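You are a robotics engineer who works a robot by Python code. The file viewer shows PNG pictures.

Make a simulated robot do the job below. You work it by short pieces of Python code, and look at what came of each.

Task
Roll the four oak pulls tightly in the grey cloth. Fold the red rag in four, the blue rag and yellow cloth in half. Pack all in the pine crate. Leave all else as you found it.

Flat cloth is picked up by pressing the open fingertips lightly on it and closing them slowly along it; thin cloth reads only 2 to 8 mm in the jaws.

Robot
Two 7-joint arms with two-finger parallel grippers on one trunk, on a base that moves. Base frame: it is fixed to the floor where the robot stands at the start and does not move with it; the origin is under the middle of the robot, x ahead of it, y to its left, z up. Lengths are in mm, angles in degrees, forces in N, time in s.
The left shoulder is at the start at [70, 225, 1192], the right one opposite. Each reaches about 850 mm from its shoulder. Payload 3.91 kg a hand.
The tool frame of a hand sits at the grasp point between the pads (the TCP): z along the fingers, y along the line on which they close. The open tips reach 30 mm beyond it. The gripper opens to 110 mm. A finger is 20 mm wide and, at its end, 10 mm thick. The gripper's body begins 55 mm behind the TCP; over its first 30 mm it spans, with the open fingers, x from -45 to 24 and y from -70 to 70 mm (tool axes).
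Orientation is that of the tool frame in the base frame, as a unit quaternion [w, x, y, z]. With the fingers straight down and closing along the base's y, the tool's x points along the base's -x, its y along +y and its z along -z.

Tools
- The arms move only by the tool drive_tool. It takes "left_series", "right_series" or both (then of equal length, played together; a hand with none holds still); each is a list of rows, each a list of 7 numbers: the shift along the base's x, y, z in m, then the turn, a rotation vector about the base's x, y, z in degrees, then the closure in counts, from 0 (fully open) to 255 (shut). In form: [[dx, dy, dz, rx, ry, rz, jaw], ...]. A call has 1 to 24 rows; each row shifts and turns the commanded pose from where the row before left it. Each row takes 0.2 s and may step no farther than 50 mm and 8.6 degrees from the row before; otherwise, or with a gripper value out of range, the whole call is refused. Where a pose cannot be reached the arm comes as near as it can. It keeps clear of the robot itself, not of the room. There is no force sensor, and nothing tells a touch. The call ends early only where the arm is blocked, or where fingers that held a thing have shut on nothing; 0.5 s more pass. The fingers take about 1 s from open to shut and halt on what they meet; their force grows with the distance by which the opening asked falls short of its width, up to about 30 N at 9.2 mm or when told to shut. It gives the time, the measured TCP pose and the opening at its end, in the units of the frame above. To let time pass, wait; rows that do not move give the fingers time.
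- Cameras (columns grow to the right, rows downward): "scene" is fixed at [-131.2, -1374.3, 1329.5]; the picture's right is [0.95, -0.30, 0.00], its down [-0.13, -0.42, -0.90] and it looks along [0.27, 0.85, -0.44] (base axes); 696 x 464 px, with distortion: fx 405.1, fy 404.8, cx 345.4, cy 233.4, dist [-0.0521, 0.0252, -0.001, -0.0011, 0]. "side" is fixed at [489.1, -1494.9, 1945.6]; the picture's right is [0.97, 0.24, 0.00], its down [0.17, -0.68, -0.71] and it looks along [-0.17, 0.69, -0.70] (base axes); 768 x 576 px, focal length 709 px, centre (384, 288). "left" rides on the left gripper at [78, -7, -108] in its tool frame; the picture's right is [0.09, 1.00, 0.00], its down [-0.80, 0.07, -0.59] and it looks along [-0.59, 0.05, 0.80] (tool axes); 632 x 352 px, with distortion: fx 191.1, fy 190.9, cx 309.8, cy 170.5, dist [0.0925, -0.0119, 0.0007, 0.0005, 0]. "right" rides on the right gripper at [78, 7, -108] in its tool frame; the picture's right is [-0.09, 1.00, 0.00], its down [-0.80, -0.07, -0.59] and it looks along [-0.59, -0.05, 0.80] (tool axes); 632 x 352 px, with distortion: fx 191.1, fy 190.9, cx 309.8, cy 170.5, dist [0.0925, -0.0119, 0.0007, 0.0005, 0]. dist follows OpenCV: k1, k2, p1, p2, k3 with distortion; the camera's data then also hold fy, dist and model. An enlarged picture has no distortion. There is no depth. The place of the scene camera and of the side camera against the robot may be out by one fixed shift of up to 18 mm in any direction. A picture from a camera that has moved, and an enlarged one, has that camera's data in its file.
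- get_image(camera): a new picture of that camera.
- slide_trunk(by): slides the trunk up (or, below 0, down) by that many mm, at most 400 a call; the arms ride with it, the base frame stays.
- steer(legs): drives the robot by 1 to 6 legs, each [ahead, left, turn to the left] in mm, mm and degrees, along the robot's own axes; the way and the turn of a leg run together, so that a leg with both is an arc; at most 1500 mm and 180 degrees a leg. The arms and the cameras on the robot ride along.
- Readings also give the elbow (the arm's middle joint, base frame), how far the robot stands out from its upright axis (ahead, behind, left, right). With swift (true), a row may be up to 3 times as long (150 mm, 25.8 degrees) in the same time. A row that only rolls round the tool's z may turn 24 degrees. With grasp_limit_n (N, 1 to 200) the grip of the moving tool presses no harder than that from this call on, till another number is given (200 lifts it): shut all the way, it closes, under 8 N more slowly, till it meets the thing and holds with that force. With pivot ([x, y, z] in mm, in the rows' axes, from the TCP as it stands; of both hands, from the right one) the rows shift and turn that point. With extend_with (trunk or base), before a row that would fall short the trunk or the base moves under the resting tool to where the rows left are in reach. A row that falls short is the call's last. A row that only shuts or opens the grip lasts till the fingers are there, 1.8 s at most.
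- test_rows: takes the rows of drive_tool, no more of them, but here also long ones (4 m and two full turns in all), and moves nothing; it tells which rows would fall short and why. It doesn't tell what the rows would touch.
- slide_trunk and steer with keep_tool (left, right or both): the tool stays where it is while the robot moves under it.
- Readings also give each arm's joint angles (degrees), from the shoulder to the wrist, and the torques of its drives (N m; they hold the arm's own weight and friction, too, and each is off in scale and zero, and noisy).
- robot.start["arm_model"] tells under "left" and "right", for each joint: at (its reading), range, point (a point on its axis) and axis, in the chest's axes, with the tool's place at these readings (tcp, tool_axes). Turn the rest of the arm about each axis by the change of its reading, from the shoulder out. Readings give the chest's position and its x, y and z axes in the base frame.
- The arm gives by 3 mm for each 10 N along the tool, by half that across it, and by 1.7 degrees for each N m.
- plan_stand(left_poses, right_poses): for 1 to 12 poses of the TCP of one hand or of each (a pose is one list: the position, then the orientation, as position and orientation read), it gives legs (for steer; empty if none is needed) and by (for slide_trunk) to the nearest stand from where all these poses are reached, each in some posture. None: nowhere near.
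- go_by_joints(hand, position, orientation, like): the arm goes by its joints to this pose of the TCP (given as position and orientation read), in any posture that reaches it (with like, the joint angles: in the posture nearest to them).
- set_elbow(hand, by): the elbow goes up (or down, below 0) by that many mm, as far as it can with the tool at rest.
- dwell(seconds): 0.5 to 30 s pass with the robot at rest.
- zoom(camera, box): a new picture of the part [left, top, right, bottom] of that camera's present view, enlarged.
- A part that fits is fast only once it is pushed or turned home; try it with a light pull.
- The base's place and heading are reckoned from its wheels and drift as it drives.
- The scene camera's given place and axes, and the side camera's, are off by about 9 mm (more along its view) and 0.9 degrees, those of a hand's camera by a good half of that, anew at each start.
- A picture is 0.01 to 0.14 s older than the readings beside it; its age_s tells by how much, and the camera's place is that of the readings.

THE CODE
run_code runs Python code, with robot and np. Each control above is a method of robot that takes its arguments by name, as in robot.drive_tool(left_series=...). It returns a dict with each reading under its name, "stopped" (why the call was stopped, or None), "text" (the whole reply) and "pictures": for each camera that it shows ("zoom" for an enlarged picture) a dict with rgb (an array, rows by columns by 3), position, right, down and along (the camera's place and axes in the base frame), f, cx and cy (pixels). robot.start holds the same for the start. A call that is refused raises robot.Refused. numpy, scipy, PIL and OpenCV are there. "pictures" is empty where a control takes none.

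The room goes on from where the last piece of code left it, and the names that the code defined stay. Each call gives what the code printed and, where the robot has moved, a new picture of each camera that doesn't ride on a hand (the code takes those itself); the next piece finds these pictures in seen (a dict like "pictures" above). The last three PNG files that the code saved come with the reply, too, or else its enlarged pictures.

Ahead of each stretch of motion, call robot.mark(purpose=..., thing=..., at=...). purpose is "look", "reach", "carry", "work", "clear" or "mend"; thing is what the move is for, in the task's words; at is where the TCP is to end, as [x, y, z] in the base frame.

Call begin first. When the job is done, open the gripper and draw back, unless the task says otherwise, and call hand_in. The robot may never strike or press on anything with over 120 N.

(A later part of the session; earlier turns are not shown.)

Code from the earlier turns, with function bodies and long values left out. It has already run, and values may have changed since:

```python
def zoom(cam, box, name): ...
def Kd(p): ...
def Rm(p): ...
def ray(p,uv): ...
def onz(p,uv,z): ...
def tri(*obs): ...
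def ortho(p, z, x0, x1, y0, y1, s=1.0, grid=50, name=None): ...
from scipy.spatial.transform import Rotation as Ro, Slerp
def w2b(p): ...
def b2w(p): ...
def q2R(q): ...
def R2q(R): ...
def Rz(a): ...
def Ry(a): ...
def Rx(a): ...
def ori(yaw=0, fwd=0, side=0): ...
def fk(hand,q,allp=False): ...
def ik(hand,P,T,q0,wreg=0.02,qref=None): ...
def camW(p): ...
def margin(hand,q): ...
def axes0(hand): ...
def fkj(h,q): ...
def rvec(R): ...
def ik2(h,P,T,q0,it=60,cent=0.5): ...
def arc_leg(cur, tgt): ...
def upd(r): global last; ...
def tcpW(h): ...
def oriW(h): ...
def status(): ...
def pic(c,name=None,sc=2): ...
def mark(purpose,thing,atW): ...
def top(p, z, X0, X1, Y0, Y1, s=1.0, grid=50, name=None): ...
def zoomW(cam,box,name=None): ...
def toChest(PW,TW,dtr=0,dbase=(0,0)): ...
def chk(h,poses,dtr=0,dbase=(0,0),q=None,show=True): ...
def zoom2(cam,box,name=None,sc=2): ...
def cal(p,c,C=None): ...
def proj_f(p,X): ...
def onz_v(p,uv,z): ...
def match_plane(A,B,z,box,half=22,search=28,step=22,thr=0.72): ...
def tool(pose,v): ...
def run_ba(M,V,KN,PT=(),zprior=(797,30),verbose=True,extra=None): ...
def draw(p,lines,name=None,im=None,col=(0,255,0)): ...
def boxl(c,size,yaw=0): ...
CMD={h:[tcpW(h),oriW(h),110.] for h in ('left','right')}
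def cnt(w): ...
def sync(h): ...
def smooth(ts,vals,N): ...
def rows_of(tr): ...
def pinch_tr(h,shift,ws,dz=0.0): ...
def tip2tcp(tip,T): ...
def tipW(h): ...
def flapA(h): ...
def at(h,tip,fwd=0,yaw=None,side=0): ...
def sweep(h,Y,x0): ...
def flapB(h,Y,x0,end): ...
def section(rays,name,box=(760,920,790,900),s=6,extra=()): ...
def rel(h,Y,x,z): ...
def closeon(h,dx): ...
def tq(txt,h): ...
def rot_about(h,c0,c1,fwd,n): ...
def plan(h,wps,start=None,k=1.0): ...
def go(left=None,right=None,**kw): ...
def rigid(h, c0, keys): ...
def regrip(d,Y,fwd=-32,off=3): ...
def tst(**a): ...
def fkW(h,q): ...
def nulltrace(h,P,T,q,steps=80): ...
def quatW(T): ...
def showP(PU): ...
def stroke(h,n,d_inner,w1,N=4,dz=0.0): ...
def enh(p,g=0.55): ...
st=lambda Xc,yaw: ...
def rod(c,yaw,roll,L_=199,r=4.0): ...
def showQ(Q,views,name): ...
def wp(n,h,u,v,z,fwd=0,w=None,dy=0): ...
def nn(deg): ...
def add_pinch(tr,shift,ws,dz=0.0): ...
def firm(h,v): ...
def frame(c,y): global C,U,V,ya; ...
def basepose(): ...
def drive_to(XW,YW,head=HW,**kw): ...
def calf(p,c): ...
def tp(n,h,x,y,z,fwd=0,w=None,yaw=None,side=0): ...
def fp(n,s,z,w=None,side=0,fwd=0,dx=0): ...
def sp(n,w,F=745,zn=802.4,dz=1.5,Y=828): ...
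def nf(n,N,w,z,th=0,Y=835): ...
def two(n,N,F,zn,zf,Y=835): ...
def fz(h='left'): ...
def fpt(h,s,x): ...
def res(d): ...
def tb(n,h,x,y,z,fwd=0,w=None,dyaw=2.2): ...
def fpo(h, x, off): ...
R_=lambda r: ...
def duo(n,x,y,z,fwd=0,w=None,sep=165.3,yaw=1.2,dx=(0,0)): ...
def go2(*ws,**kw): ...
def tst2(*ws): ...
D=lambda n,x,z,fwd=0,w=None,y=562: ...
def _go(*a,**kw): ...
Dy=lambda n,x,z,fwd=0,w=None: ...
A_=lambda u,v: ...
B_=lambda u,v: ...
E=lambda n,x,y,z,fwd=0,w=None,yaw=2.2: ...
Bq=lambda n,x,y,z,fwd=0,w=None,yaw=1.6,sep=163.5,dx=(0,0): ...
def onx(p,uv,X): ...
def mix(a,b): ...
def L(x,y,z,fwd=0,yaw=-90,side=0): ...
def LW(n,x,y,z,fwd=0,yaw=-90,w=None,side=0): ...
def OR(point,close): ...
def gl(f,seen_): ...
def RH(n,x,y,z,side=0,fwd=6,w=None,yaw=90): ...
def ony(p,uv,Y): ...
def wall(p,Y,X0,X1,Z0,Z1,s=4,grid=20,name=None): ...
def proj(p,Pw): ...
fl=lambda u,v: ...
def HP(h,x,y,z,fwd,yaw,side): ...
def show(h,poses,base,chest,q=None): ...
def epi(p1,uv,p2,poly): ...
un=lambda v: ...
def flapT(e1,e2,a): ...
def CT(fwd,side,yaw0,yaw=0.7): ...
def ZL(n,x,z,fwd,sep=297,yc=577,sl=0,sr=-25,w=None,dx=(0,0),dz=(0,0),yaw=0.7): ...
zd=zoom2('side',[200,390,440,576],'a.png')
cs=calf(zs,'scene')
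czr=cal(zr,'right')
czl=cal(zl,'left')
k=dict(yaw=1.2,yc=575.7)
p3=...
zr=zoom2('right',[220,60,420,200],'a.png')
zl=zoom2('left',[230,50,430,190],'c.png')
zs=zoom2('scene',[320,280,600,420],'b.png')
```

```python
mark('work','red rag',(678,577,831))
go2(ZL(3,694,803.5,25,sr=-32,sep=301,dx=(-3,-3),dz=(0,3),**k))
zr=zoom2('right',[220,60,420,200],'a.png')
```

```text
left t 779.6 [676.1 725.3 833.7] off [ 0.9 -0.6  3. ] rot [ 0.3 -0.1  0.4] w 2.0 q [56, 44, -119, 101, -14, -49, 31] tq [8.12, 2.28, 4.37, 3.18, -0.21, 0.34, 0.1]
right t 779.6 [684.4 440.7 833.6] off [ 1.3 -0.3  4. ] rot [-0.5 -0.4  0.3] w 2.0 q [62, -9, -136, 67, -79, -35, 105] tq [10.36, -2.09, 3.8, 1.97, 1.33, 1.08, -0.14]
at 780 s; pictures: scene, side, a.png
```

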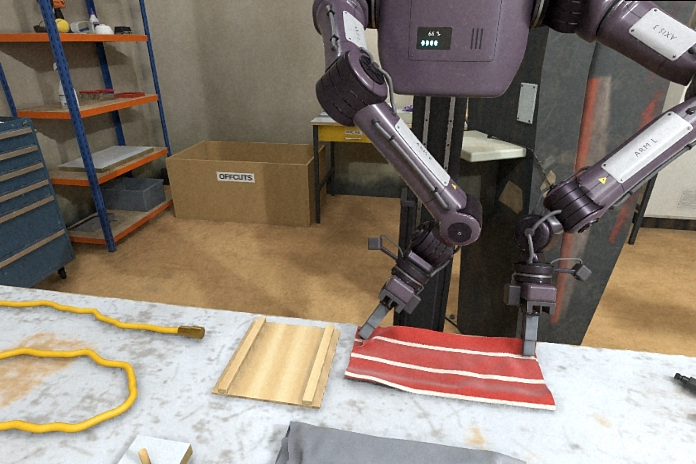

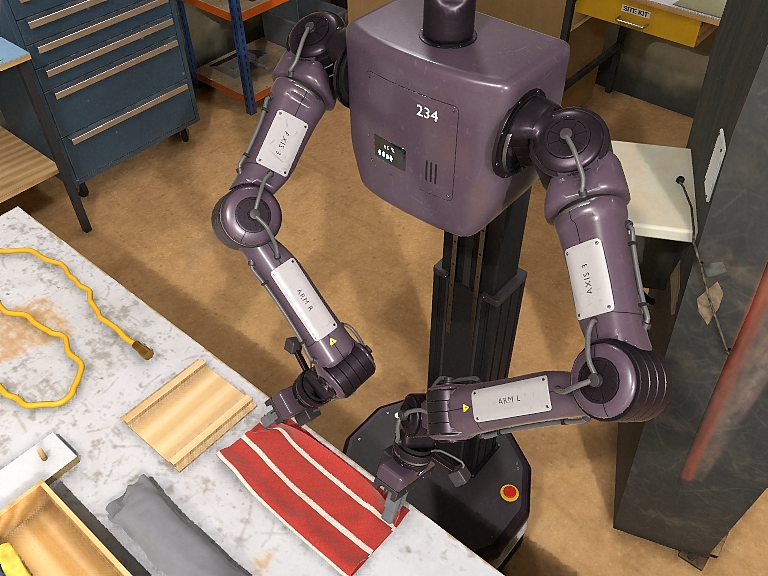

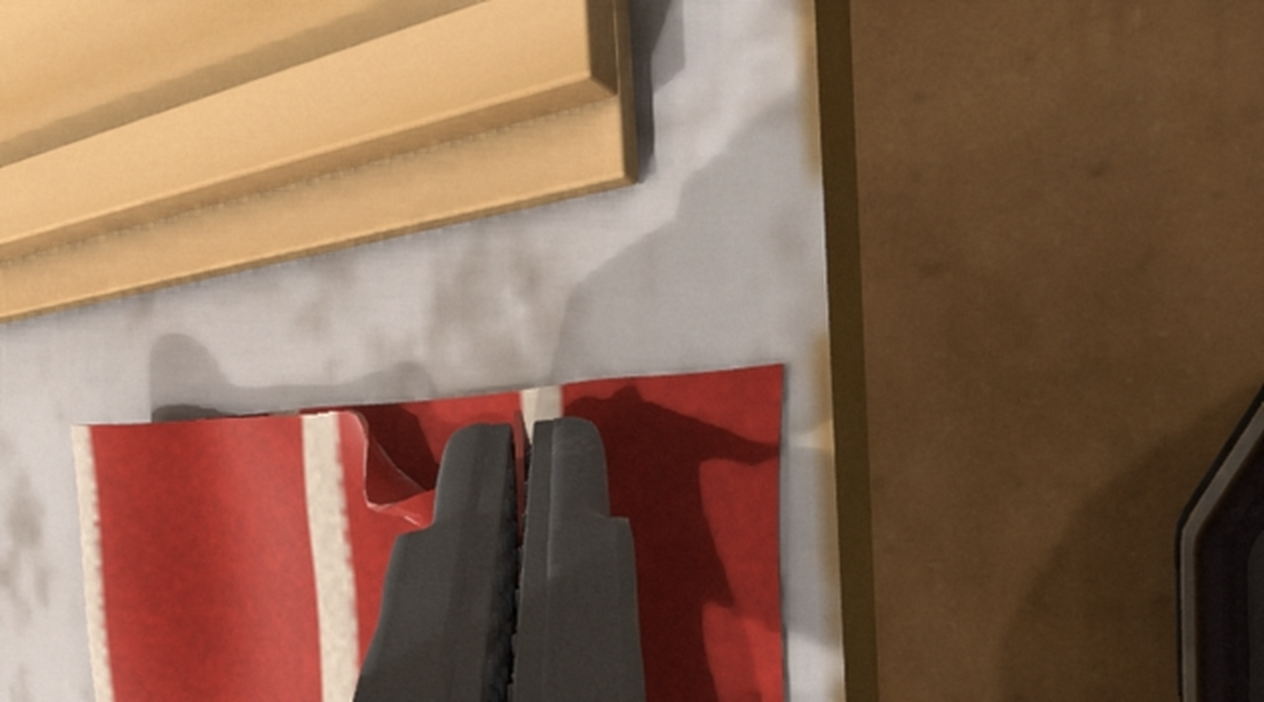

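```python
mark('work','red rag',(646,577,833))
go2(ZL(1,692,805,25,sr=-32,sep=301,dx=(-3,-3),dz=(0,3.8),**k),ZL(4,663,805,25,sr=-32,sep=301,dx=(-3,-3),dz=(0,3.8),**k))
zr=zoom2('right',[220,60,420,200],'a.png');zl=zoom2('left',[230,50,430,190],'c.png')
zd=zoom2('side',[200,380,440,576],'b.png')
```

```text
left t 781.1 [645.4 725.5 833.8] off [ 1.2 -0.4  1.6] rot [0.1 0.  0.2] w 2.0 q [55, 46, -122, 104, -9, -52, 29] tq [8.25, 3.82, 4.44, 4.27, 0.34, -0.08, -0.02]
right t 781.1 [653.6 440.8 833.8] off [ 1.5 -0.1  1.9] rot [-0.3 -0.2  0.3] w 2.0 q [61, -9, -136, 71, -82, -37, 111] tq [11.74, -1.61, 3.89, 3.03, 0.11, 0.74, -0.12]
at 781 s; pictures: scene, side, a.png, c.png, b.png
```

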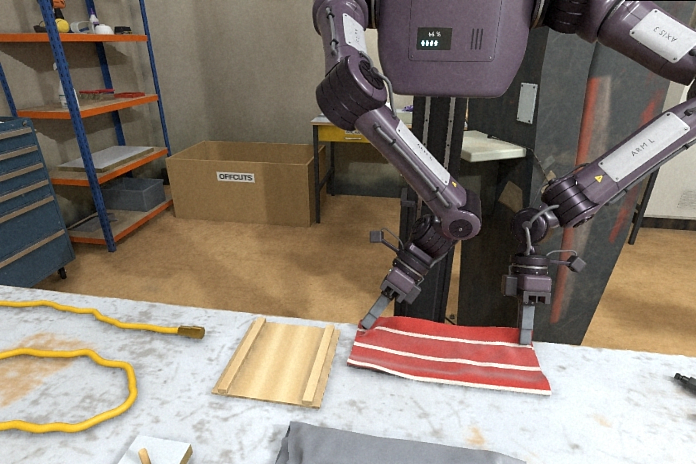

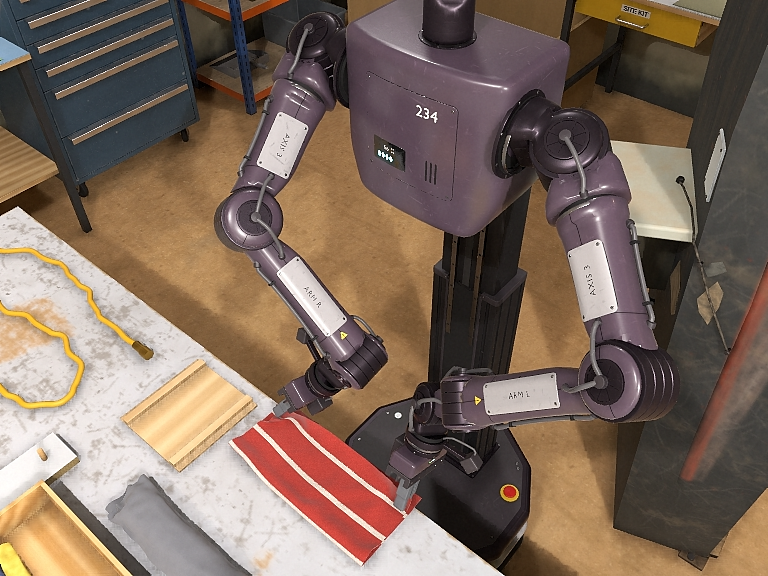

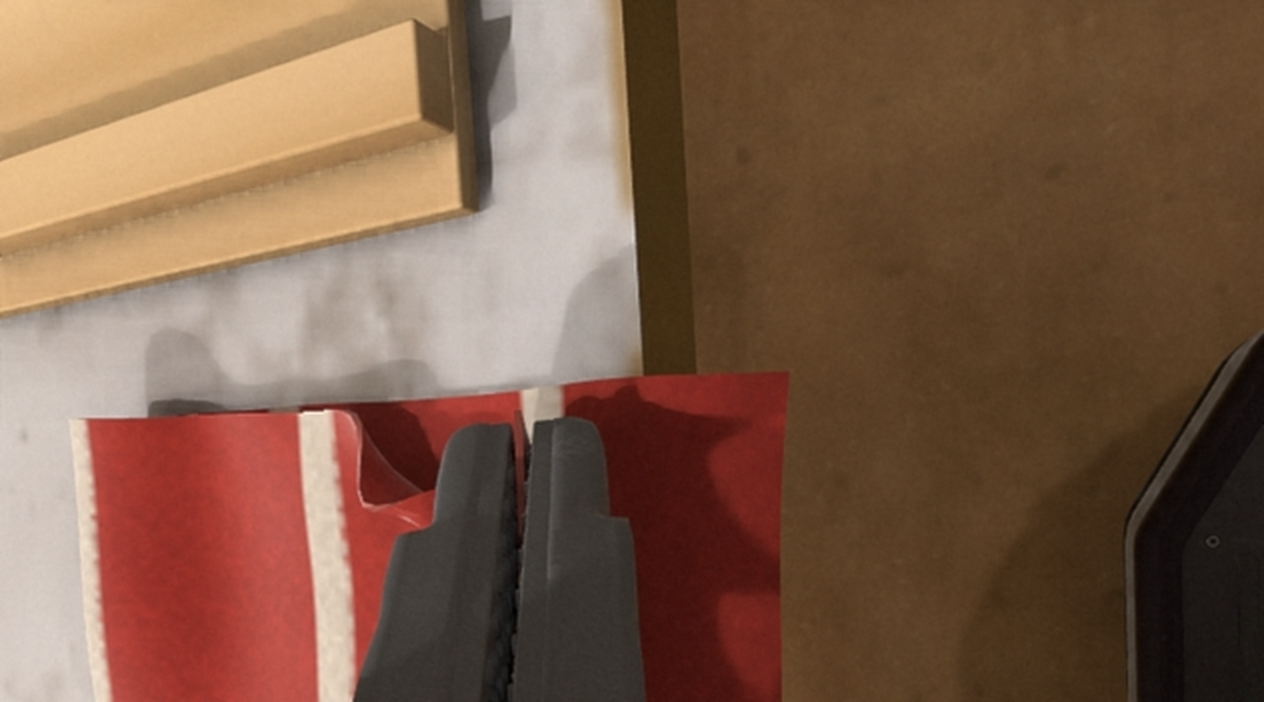

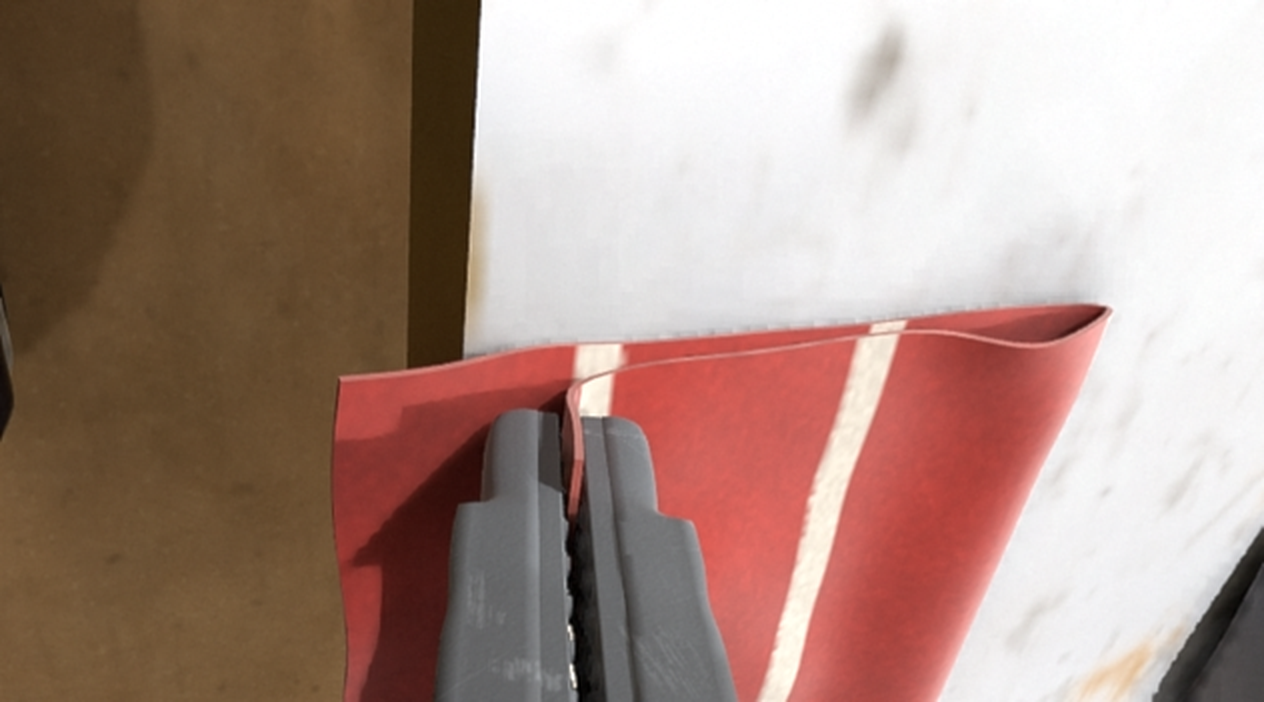

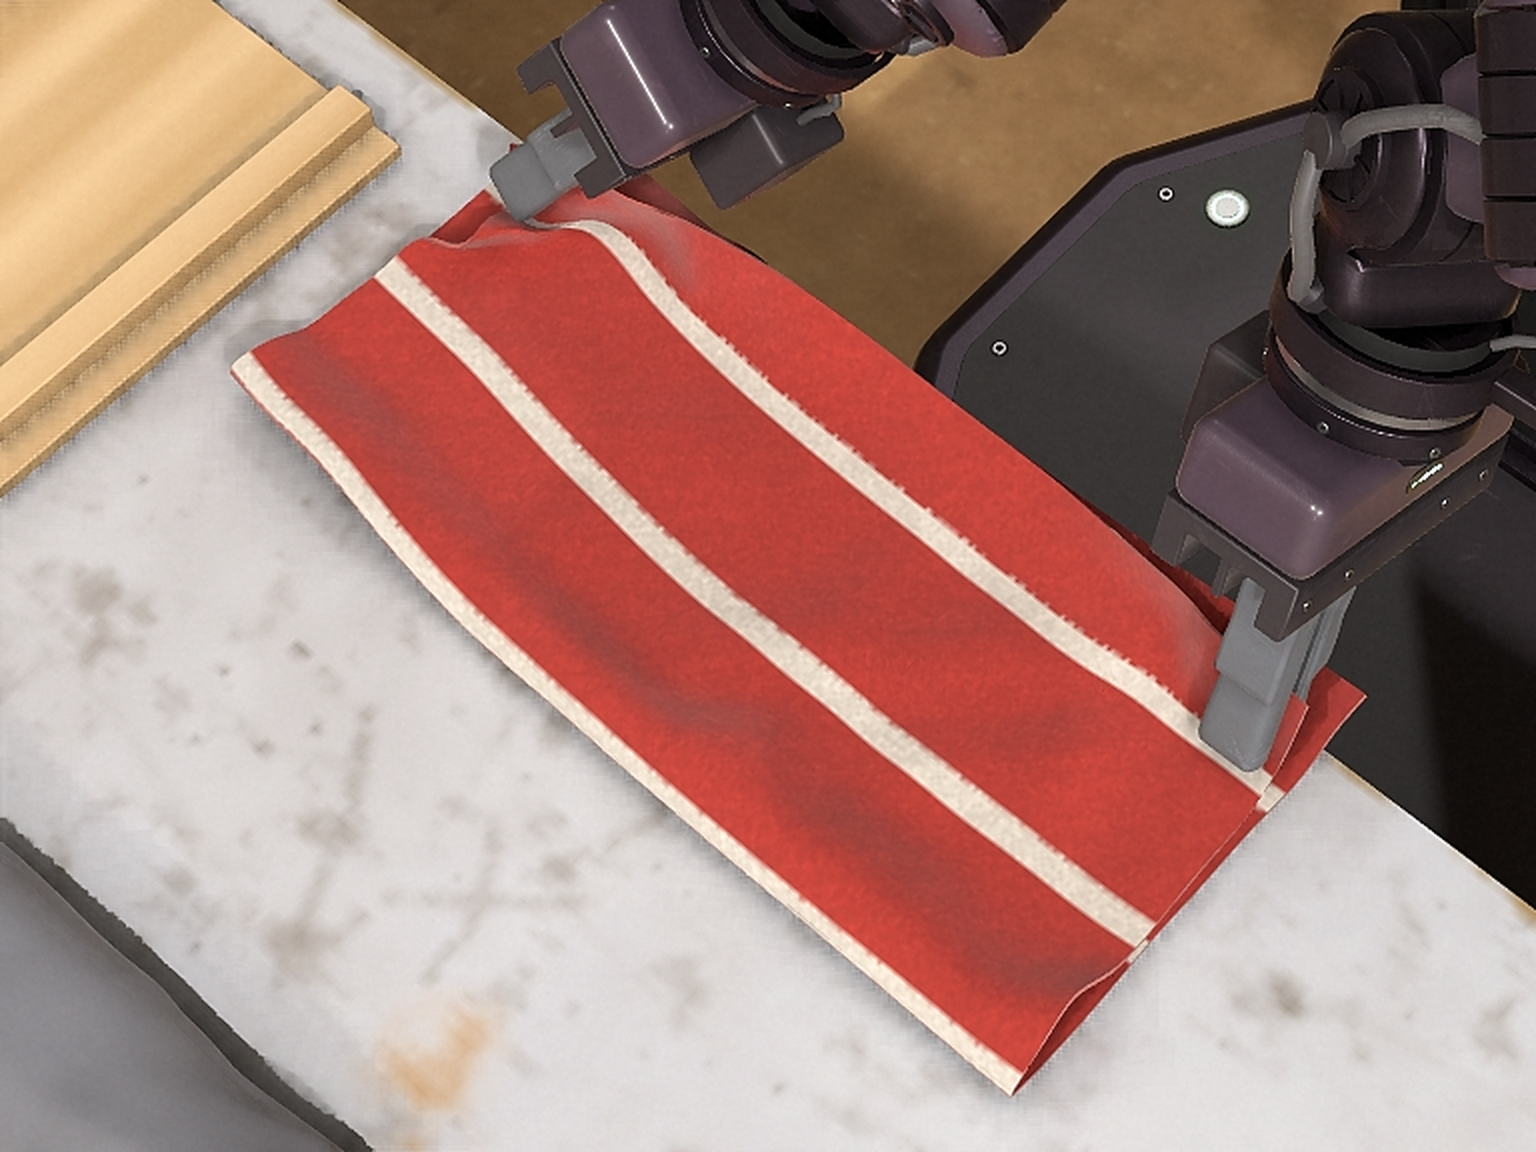

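```python
def SA(psi,tilt,flip=False):
    ps,t=np.radians([psi,tilt]);z=np.array([np.sin(ps)*np.cos(t),np.cos(ps)*np.cos(t),-np.sin(t)]);x=np.array([-np.cos(ps),np.sin(ps),0])*(-1 if flip else 1)
    return np.c_[x,np.cross(z,x),z]
def WP(n,tip,T,w=None): return (n,tip2tcp(tip,T),T,w)
def mid(T0,T1,s): return Slerp([0,1],Ro.from_matrix([T0,T1]))(s).as_matrix()
Tr0=CMD['right'][1]
for psi,tilt,flip in ((30,25,False),(30,32,False),(40,25,False),(30,30,True)):
    TS=SA(psi,tilt,flip);print('psi',psi,tilt,flip,'y',np.round(TS[:,1],2),'turn',np.degrees(np.linalg.norm(Ro.from_matrix(TS@Tr0.T).as_rotvec())))
    tipc=np.array([636,437,803.])
    TF=CT(4,28,90) if not flip else CT(4,28,270)
    ps=[(tip2tcp((615,425,830),Tr0),Tr0),(tip2tcp((590,390,850),mid(Tr0,TS,.5)),mid(Tr0,TS,.5)),(tip2tcp(tipc-45*TS[:,2],TS),TS),(tip2tcp(tipc,TS),TS),(tip2tcp((680,480,980),mid(TS,TF,.55)),mid(TS,TF,.55)),(tip2tcp((700,500,1190),TF),TF)]
    chk('right',ps)
```

```text
psi 30 25 False y [0.21 0.37 0.91] turn 150.86243335032833
right [604. 441. 853.] err 9 worst 14 margin 0 [  64.  -14. -142.   82.  -84.  -31.  125.] elbow [ 319. -140. -140.]
right [588. 382. 879.] err 0 worst 0 margin 30 [ 38.  61. -91. 114. -37. -29.  91.] elbow [ 166. -476. -125.]
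right [602. 378. 835.] err 0 worst 0 margin 56 [ -4.  56. -64.  86.   8.  29. 116.] elbow [  62. -461. -182.]
right [622. 413. 816.] err 0 worst 0 margin 59 [ -7.  46. -53.  81.  -4.  27. 107.] elbow [  52. -427. -218.]
right [ 677.  458. 1000.] err 0 worst 0 margin 31 [ 23.  62. -56. 113. -40.   3.  76.] elbow [ 139. -479. -138.]
right [ 698.  486. 1216.] err 0 worst 0 margin 13 [ 90.  54. -79. 126. -71.  11.  76.] elbow [ 260. -452.    6.]
psi 30 32 False y [0.26 0.46 0.85] turn 146.85608851451613
right [604. 441. 853.] err 9 worst 14 margin 0 [  64.  -14. -142.   82.  -84.  -31.  125.] elbow [ 319. -140. -140.]
right [588. 384. 879.] err 0 worst 0 margin 30 [ 40.  59. -92. 114. -42. -33.  97.] elbow [ 177. -469. -131.]
right [604. 382. 843.] err 0 worst 0 margin 51 [ -2.  60. -66.  93.   6.  19. 117.] elbow [  70. -472. -166.]
right [623. 415. 819.] err 0 worst 0 margin 57 [ -6.  49. -55.  87.  -5.  17. 110.] elbow [  57. -438. -208.]
right [ 677.  459. 1001.] err 0 worst 0 margin 29 [ 24.  61. -56. 115. -42.  -2.  79.] elbow [ 141. -477. -140.]
right [ 698.  486. 1216.] err 0 worst 0 margin 14 [ 90.  54. -79. 126. -70.  11.  76.] elbow [ 260. -452.    7.]
psi 40 25 False y [0.27 0.32 0.91] turn 157.5175888852212
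right [604. 441. 853.] err 9 worst 14 margin 0 [  64.  -14. -142.   82.  -84.  -31.  125.] elbow [ 319. -140. -140.]
right [586. 383. 879.] err 0 worst 0 margin 28 [ 35.  63. -91. 116. -30. -32.  91.] elbow [ 155. -481. -123.]
right [592. 385. 835.] err 0 worst 0 margin 51 [ -9.  54. -66.  88.  21.  23. 121.] elbow [  46. -455. -188.]
right [619. 416. 816.] err 0 worst 0 margin 54 [-12.  44. -53.  83.   8.  22. 112.] elbow [  32. -421. -222.]
right [675. 457. 999.] err 0 worst 0 margin 29 [ 20.  64. -56. 115. -33.   2.  77.] elbow [ 127. -484. -133.]
right [ 698.  486. 1216.] err 0 worst 0 margin 13 [ 89.  54. -78. 126. -71.  11.  76.] elbow [ 260. -452.    3.]
psi 30 30 True y [-0.25 -0.43 -0.87] turn 89.97046780431997
right [604. 441. 853.] err 9 worst 14 margin 0 [  64.  -14. -142.   82.  -84.  -31.  125.] elbow [ 319. -140. -140.]
right [571. 386. 873.] err 305 worst 305 margin 0 [  79.  -11. -147.  120.  -48.  -79.  115.] elbow [ 350. -153.  -70.]
right [604. 381. 840.] err 593 worst 593 margin 0 [  68.  -15. -147.  101.  -84. -115.  172.] elbow [ 327. -136. -122.]
right [623. 414. 818.] err 612 worst 612 margin 0 [  67.  -21. -147.   96.  -84. -115.  172.] elbow [ 316. -106. -120.]
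right [ 677.  458. 1001.] err 767 worst 767 margin 0 [ 105.  -23. -147.  114.  -84. -115.  172.] elbow [333. -95.  56.]
right [ 698.  486. 1216.] err 859 worst 859 margin 0 [ 143.  -23. -147.  121.  -84. -115.  167.] elbow [243. -94. 208.]
at 781 s; pictures: none, as the robot has not moved
```

```python
mark('clear','red rag',(600,577,860))
rel=[ZL(1,662,812,25,sr=-31,sep=301,dx=(-3,-3),dz=(0,4),**k),ZL(3,661,813,25,sr=-30,sep=301,dx=(-3,-3),dz=(0,4),w=14,**k),ZL(3,628,815,25,sr=-22,sep=302,dx=(-3,-3),dz=(0,3),w=16,**k),ZL(2,598,826,25,sr=-12,sep=310,dx=(-3,-3),dz=(0,3),w=22,**k)]
go2(*rel)
zr=zoom2('right',[170,40,420,200],'a.png');zl=zoom2('left',[230,40,480,200],'c.png')
zd=zoom2('side',[200,380,440,576],'b.png')
```

```text
left t 784.0 [579.4 730.3 853.1] off [ 0.4 -0.1 -0.1] rot [ 0.  -0.   0.2] w 22.0 q [50, 52, -127, 114, 10, -58, 14] tq [8.13, 3.48, 4.32, 5.35, 0.64, -0.2, 0.16]
right t 784.0 [586.3 426.6 854.8] off [ 0.6 -0.2 -0.8] rot [-0.1  0.2 -0.1] w 22.0 q [66, 8, -136, 103, -67, -56, 110] tq [15.11, -1.06, 3.95, 4.91, -0.55, -0.23, -0.09]
at 784 s; pictures: scene, side, a.png, c.png, b.png
```

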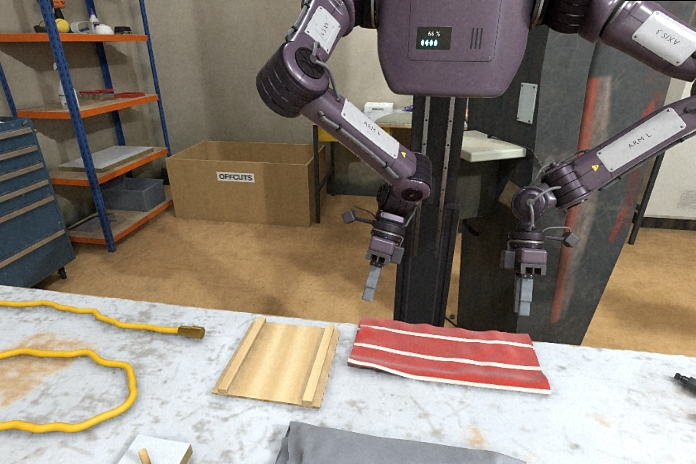

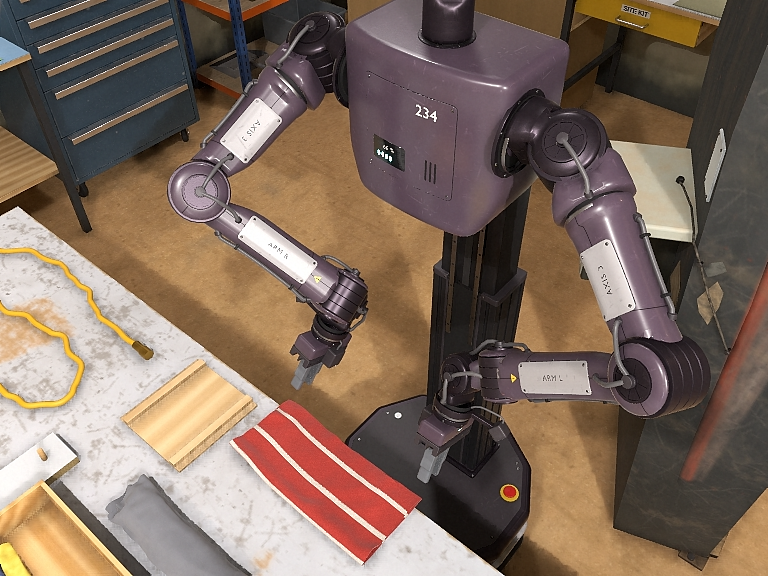

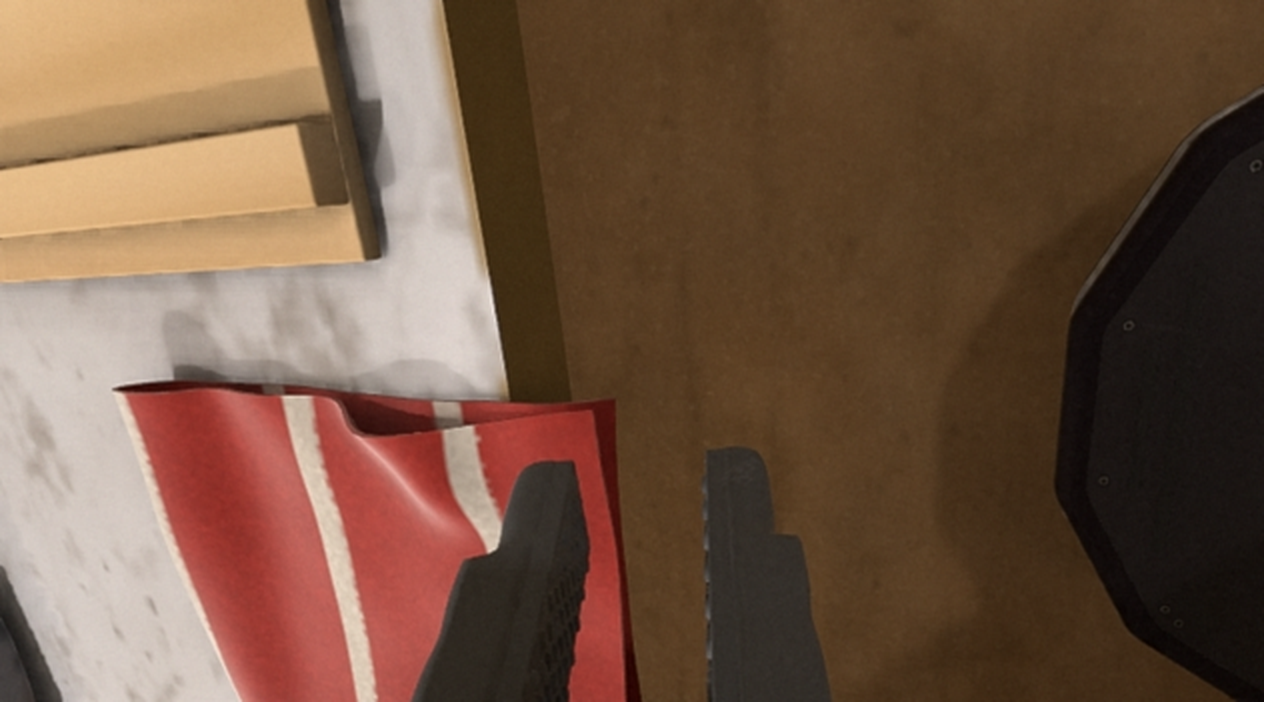

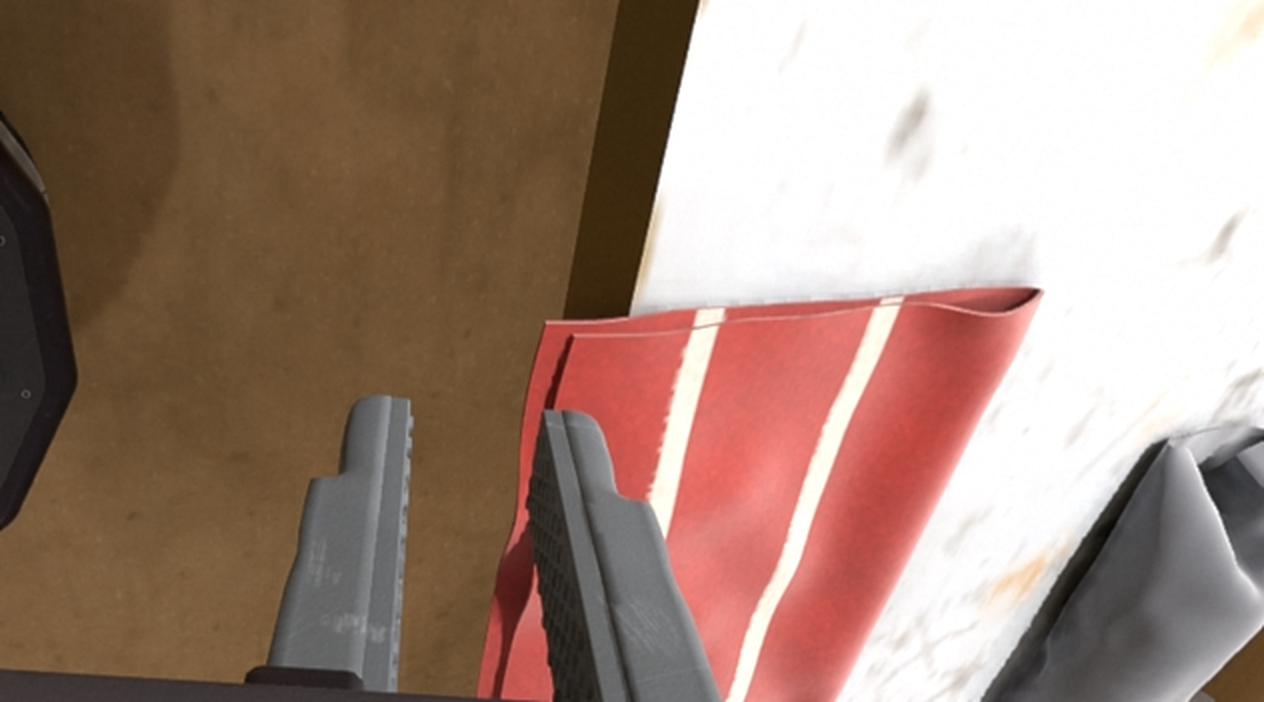

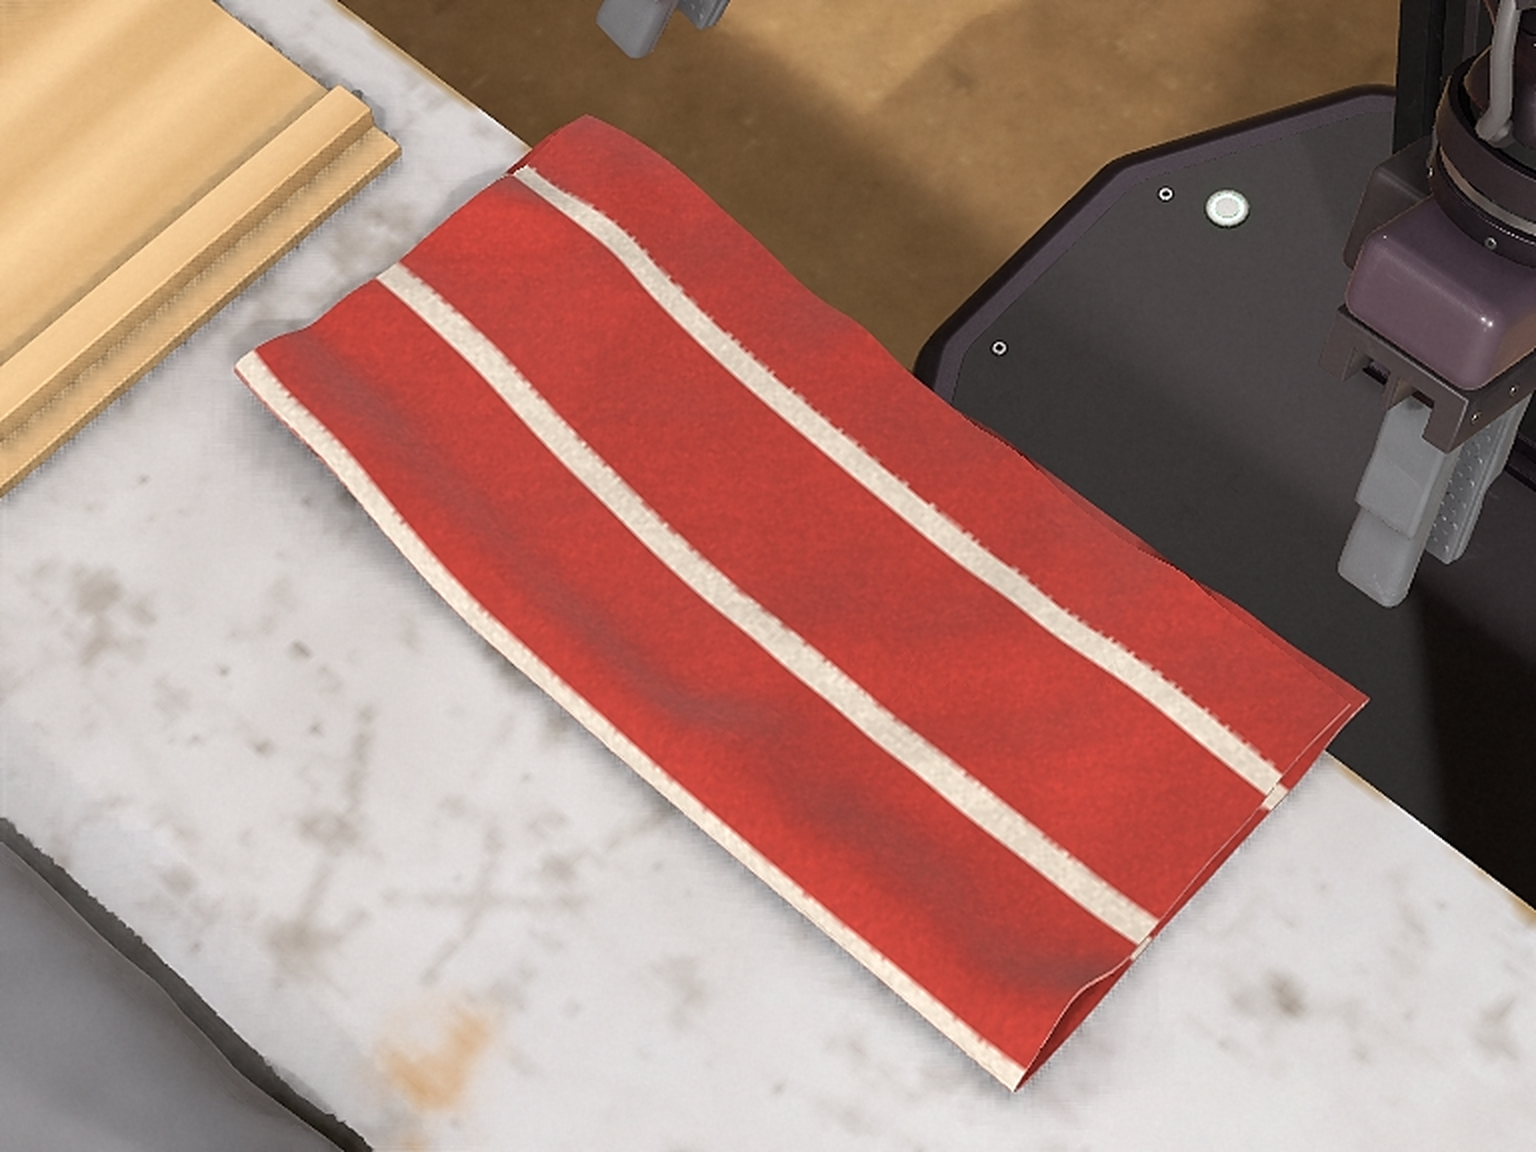

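```python
czr=cal(zr,'right');cd=calf(zd,'side')
print('bottom',onz(czr,(615,400),799),onz(czr,(615,400),802),'top',tri((czr,(593,410)),(cd,(587,114))),'edge',onz(czr,(508,395),800.3),onz(czr,(443,10),800.3))
print(tri((czr,(615,400)),(cd,(587,114))))
TS=SA(30,24);Tr0=CMD['right'][1]
tipc=np.array([636.5,437,802.])
hz=un([TS[0,2],TS[1,2],0])
pre=tipc-52*hz+[0,0,2]
wr=[WP(9,(585,385,850),mid(Tr0,TS,.5),38),WP(9,pre,TS,48)]
print(np.round(pre))
go(right=wr,test=True)
```

```text
bottom [620.17575691 409.88597542 799.        ] [618.3440911  409.07447683 802.        ] top (array([625.40116563, 413.28036541, 798.74701097]), [1.1430751270127821, 1.143075127012842]) edge [647.75415103 409.72801391 800.3       ] [649.45068718 334.57659916 800.3       ]
(array([622.92232654, 411.33287403, 794.23064505]), [0.22262840816148607, 0.22262840816157095])
[610. 392. 804.]
right rows 22 max step 8.1 mm 8.3 deg
  own ik right min margin 15 max err 0.0 [ -0.  54. -71.  79.  14.  34. 119.]
every row is in reach
at 784 s; pictures: scene, side
```

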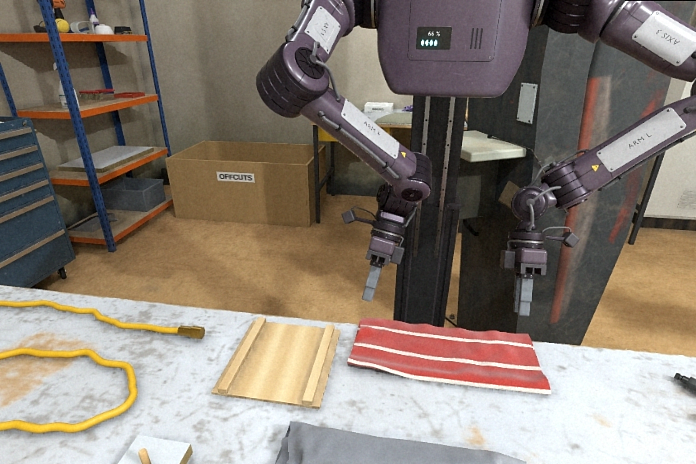

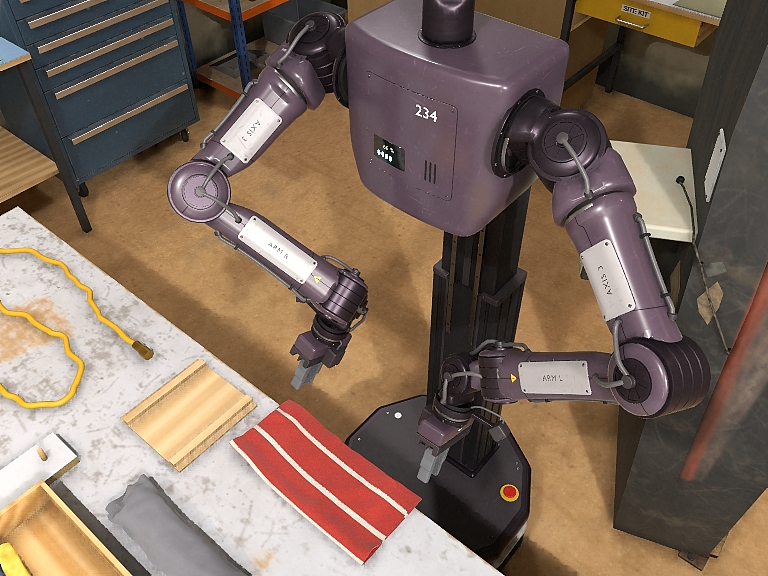

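```python
LP=np.array([636.5,439,800.5]);yS=TS[:,1]
def LPW(n,lp,w,cmdw=None): return WP(n,np.array(lp)+yS*w/2,TS,w if cmdw is None else cmdw)
wr=[WP(9,(588,388,845),mid(Tr0,TS,.52),38),LPW(9,LP-50*hz-[0,0,28],46)]
mark('reach','red rag',tip2tcp(LP,TS))
go(right=wr)
pr=pic('right','a.png');zd=zoom2('side',[220,330,360,450],'b.png');zs=zoom2('scene',[300,270,420,370],'c.png')
```

```text
right t 789.4 [602.8 379.5 804.6] off [ 0.3 -0.6 -1.1] rot [ 0.2 -0.  -0.2] w 44.8 q [19, 50, -104, 74, 37, 28, 136] tq [7.42, 5.71, 2.55, 5.32, 1.62, 0.77, -0.08]
at 789 s; pictures: scene, side, a.png, b.png, c.png
```

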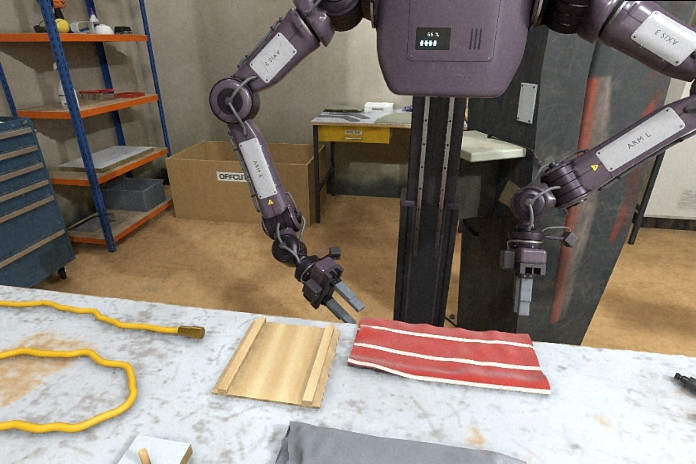

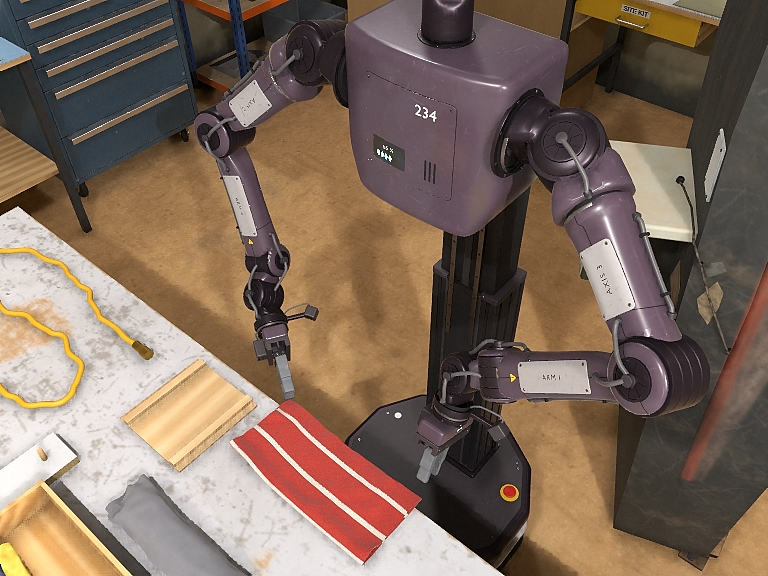

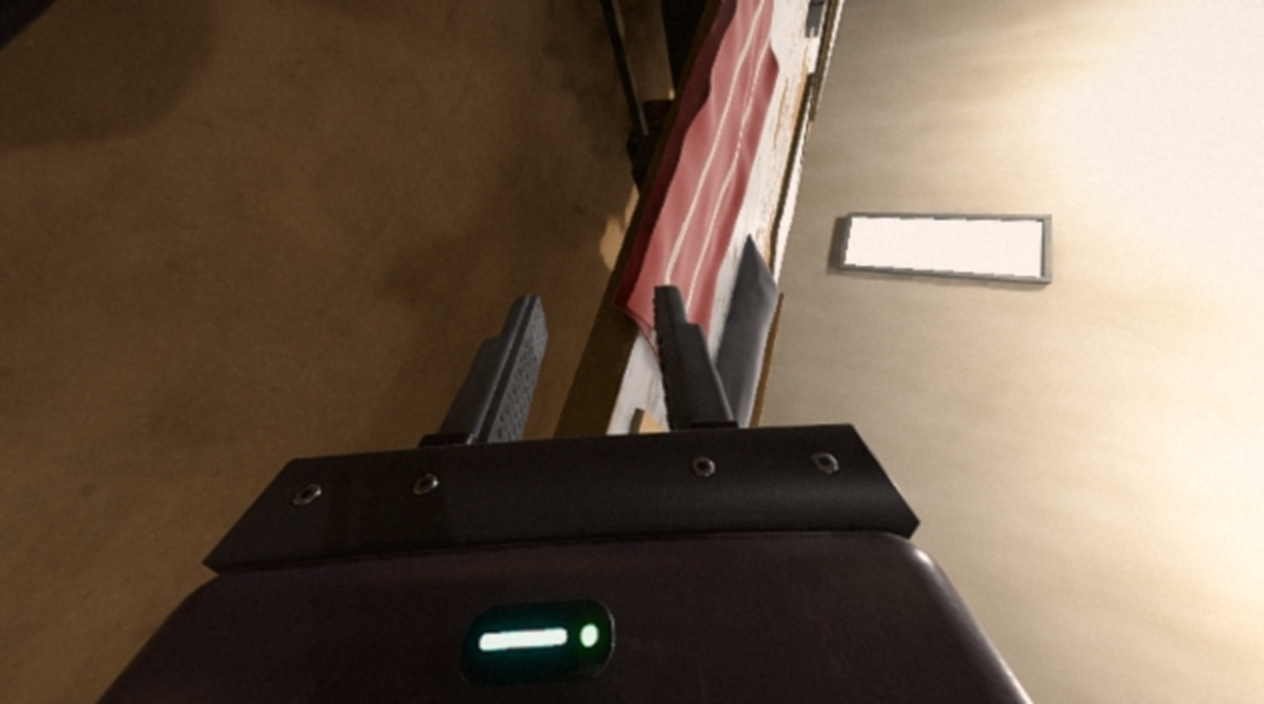

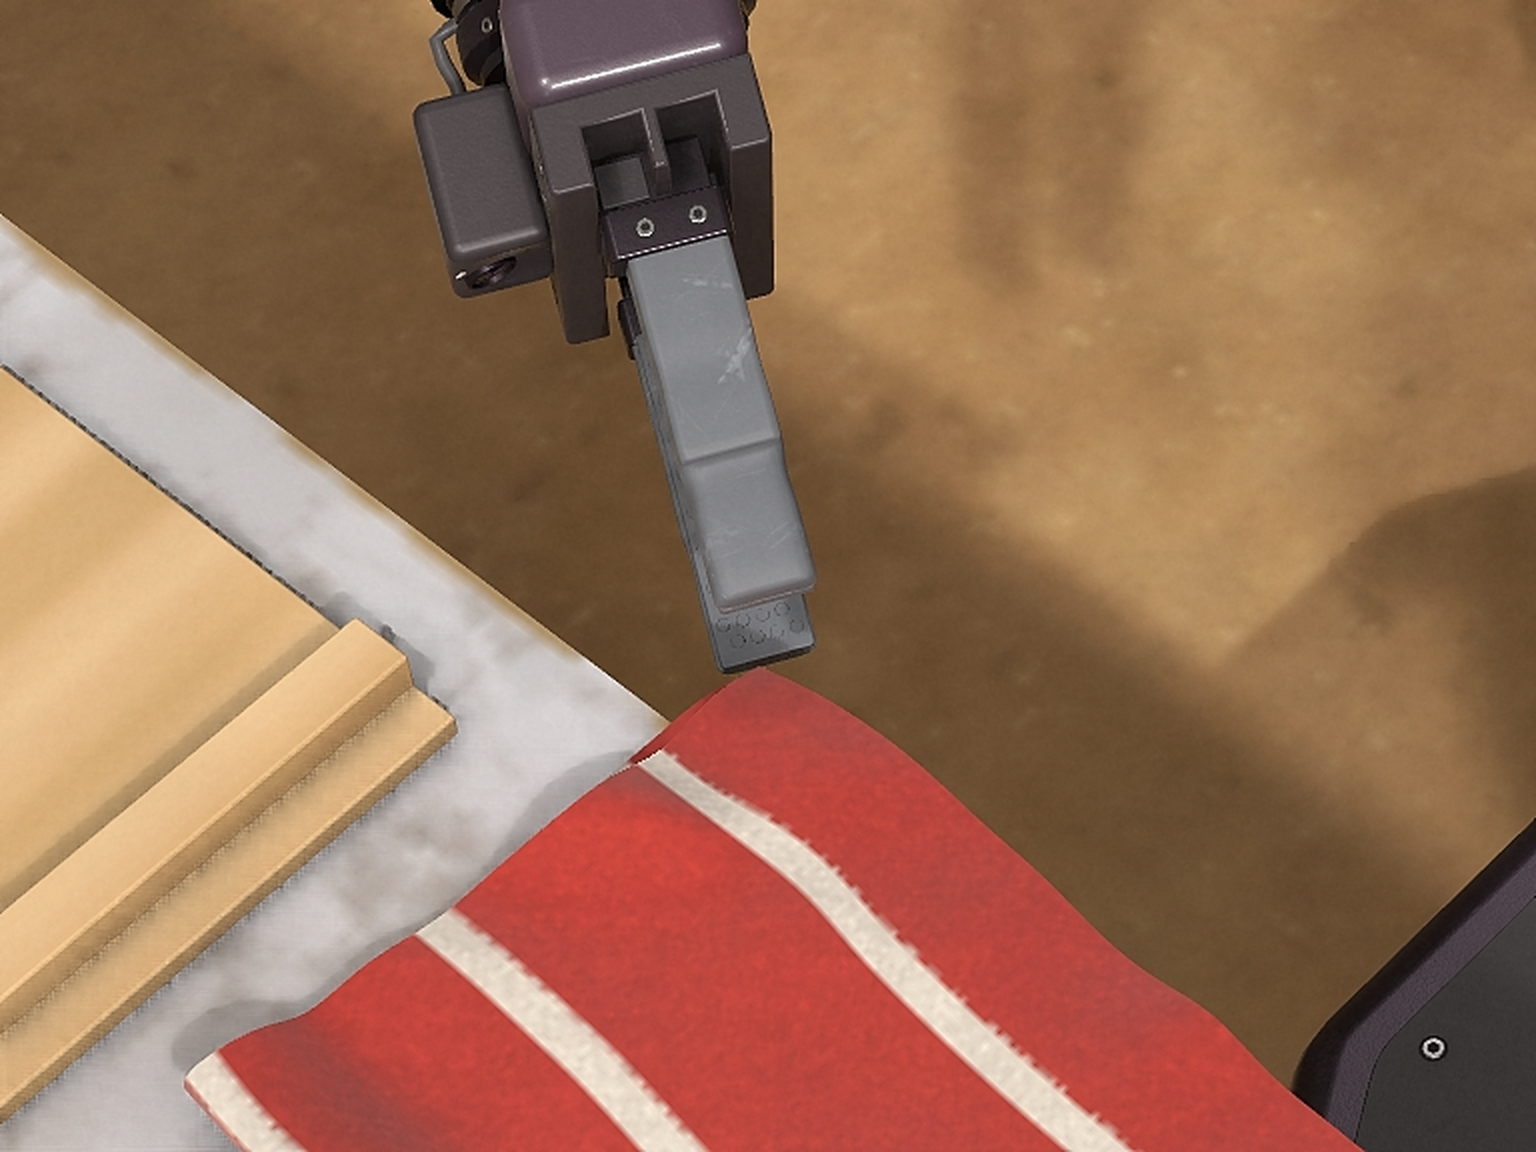

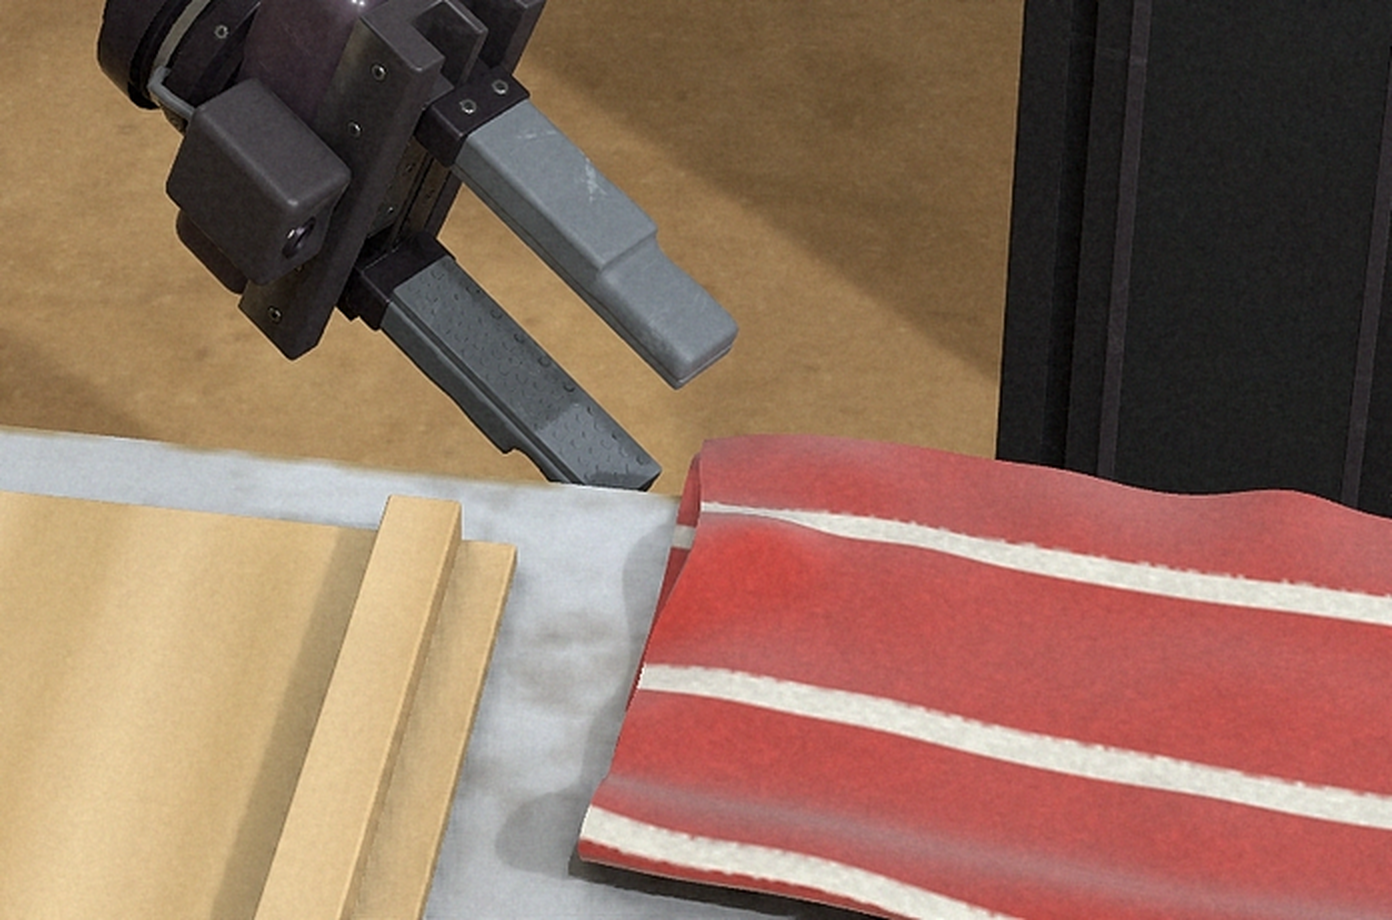

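```python
zr=zoom2('right',[260,110,360,200],'a.png');czr=cal(zr,'right');cd=calf(zd,'side');cr=cal(pr,'right')
print(tri((cr,(614/2,305/2)),(cd,(762,667))))
print('edge',onz(cd,(665,720),800.3),onz(cd,(20,235),800.3))
print(proj(cd,tipW('right')-yS*22.4),proj(cd,tipW('right')+yS*22.4))
```

```text
(array([623.89687446, 409.58144217, 794.47643618]), [2.6685945871422545, 2.668594587142339])
edge [647.26960103 410.35930599 800.3       ] [650.90580326 211.06863863 800.3       ]
[754. 656.] [755. 604.]
at 789 s; pictures: a.png
```

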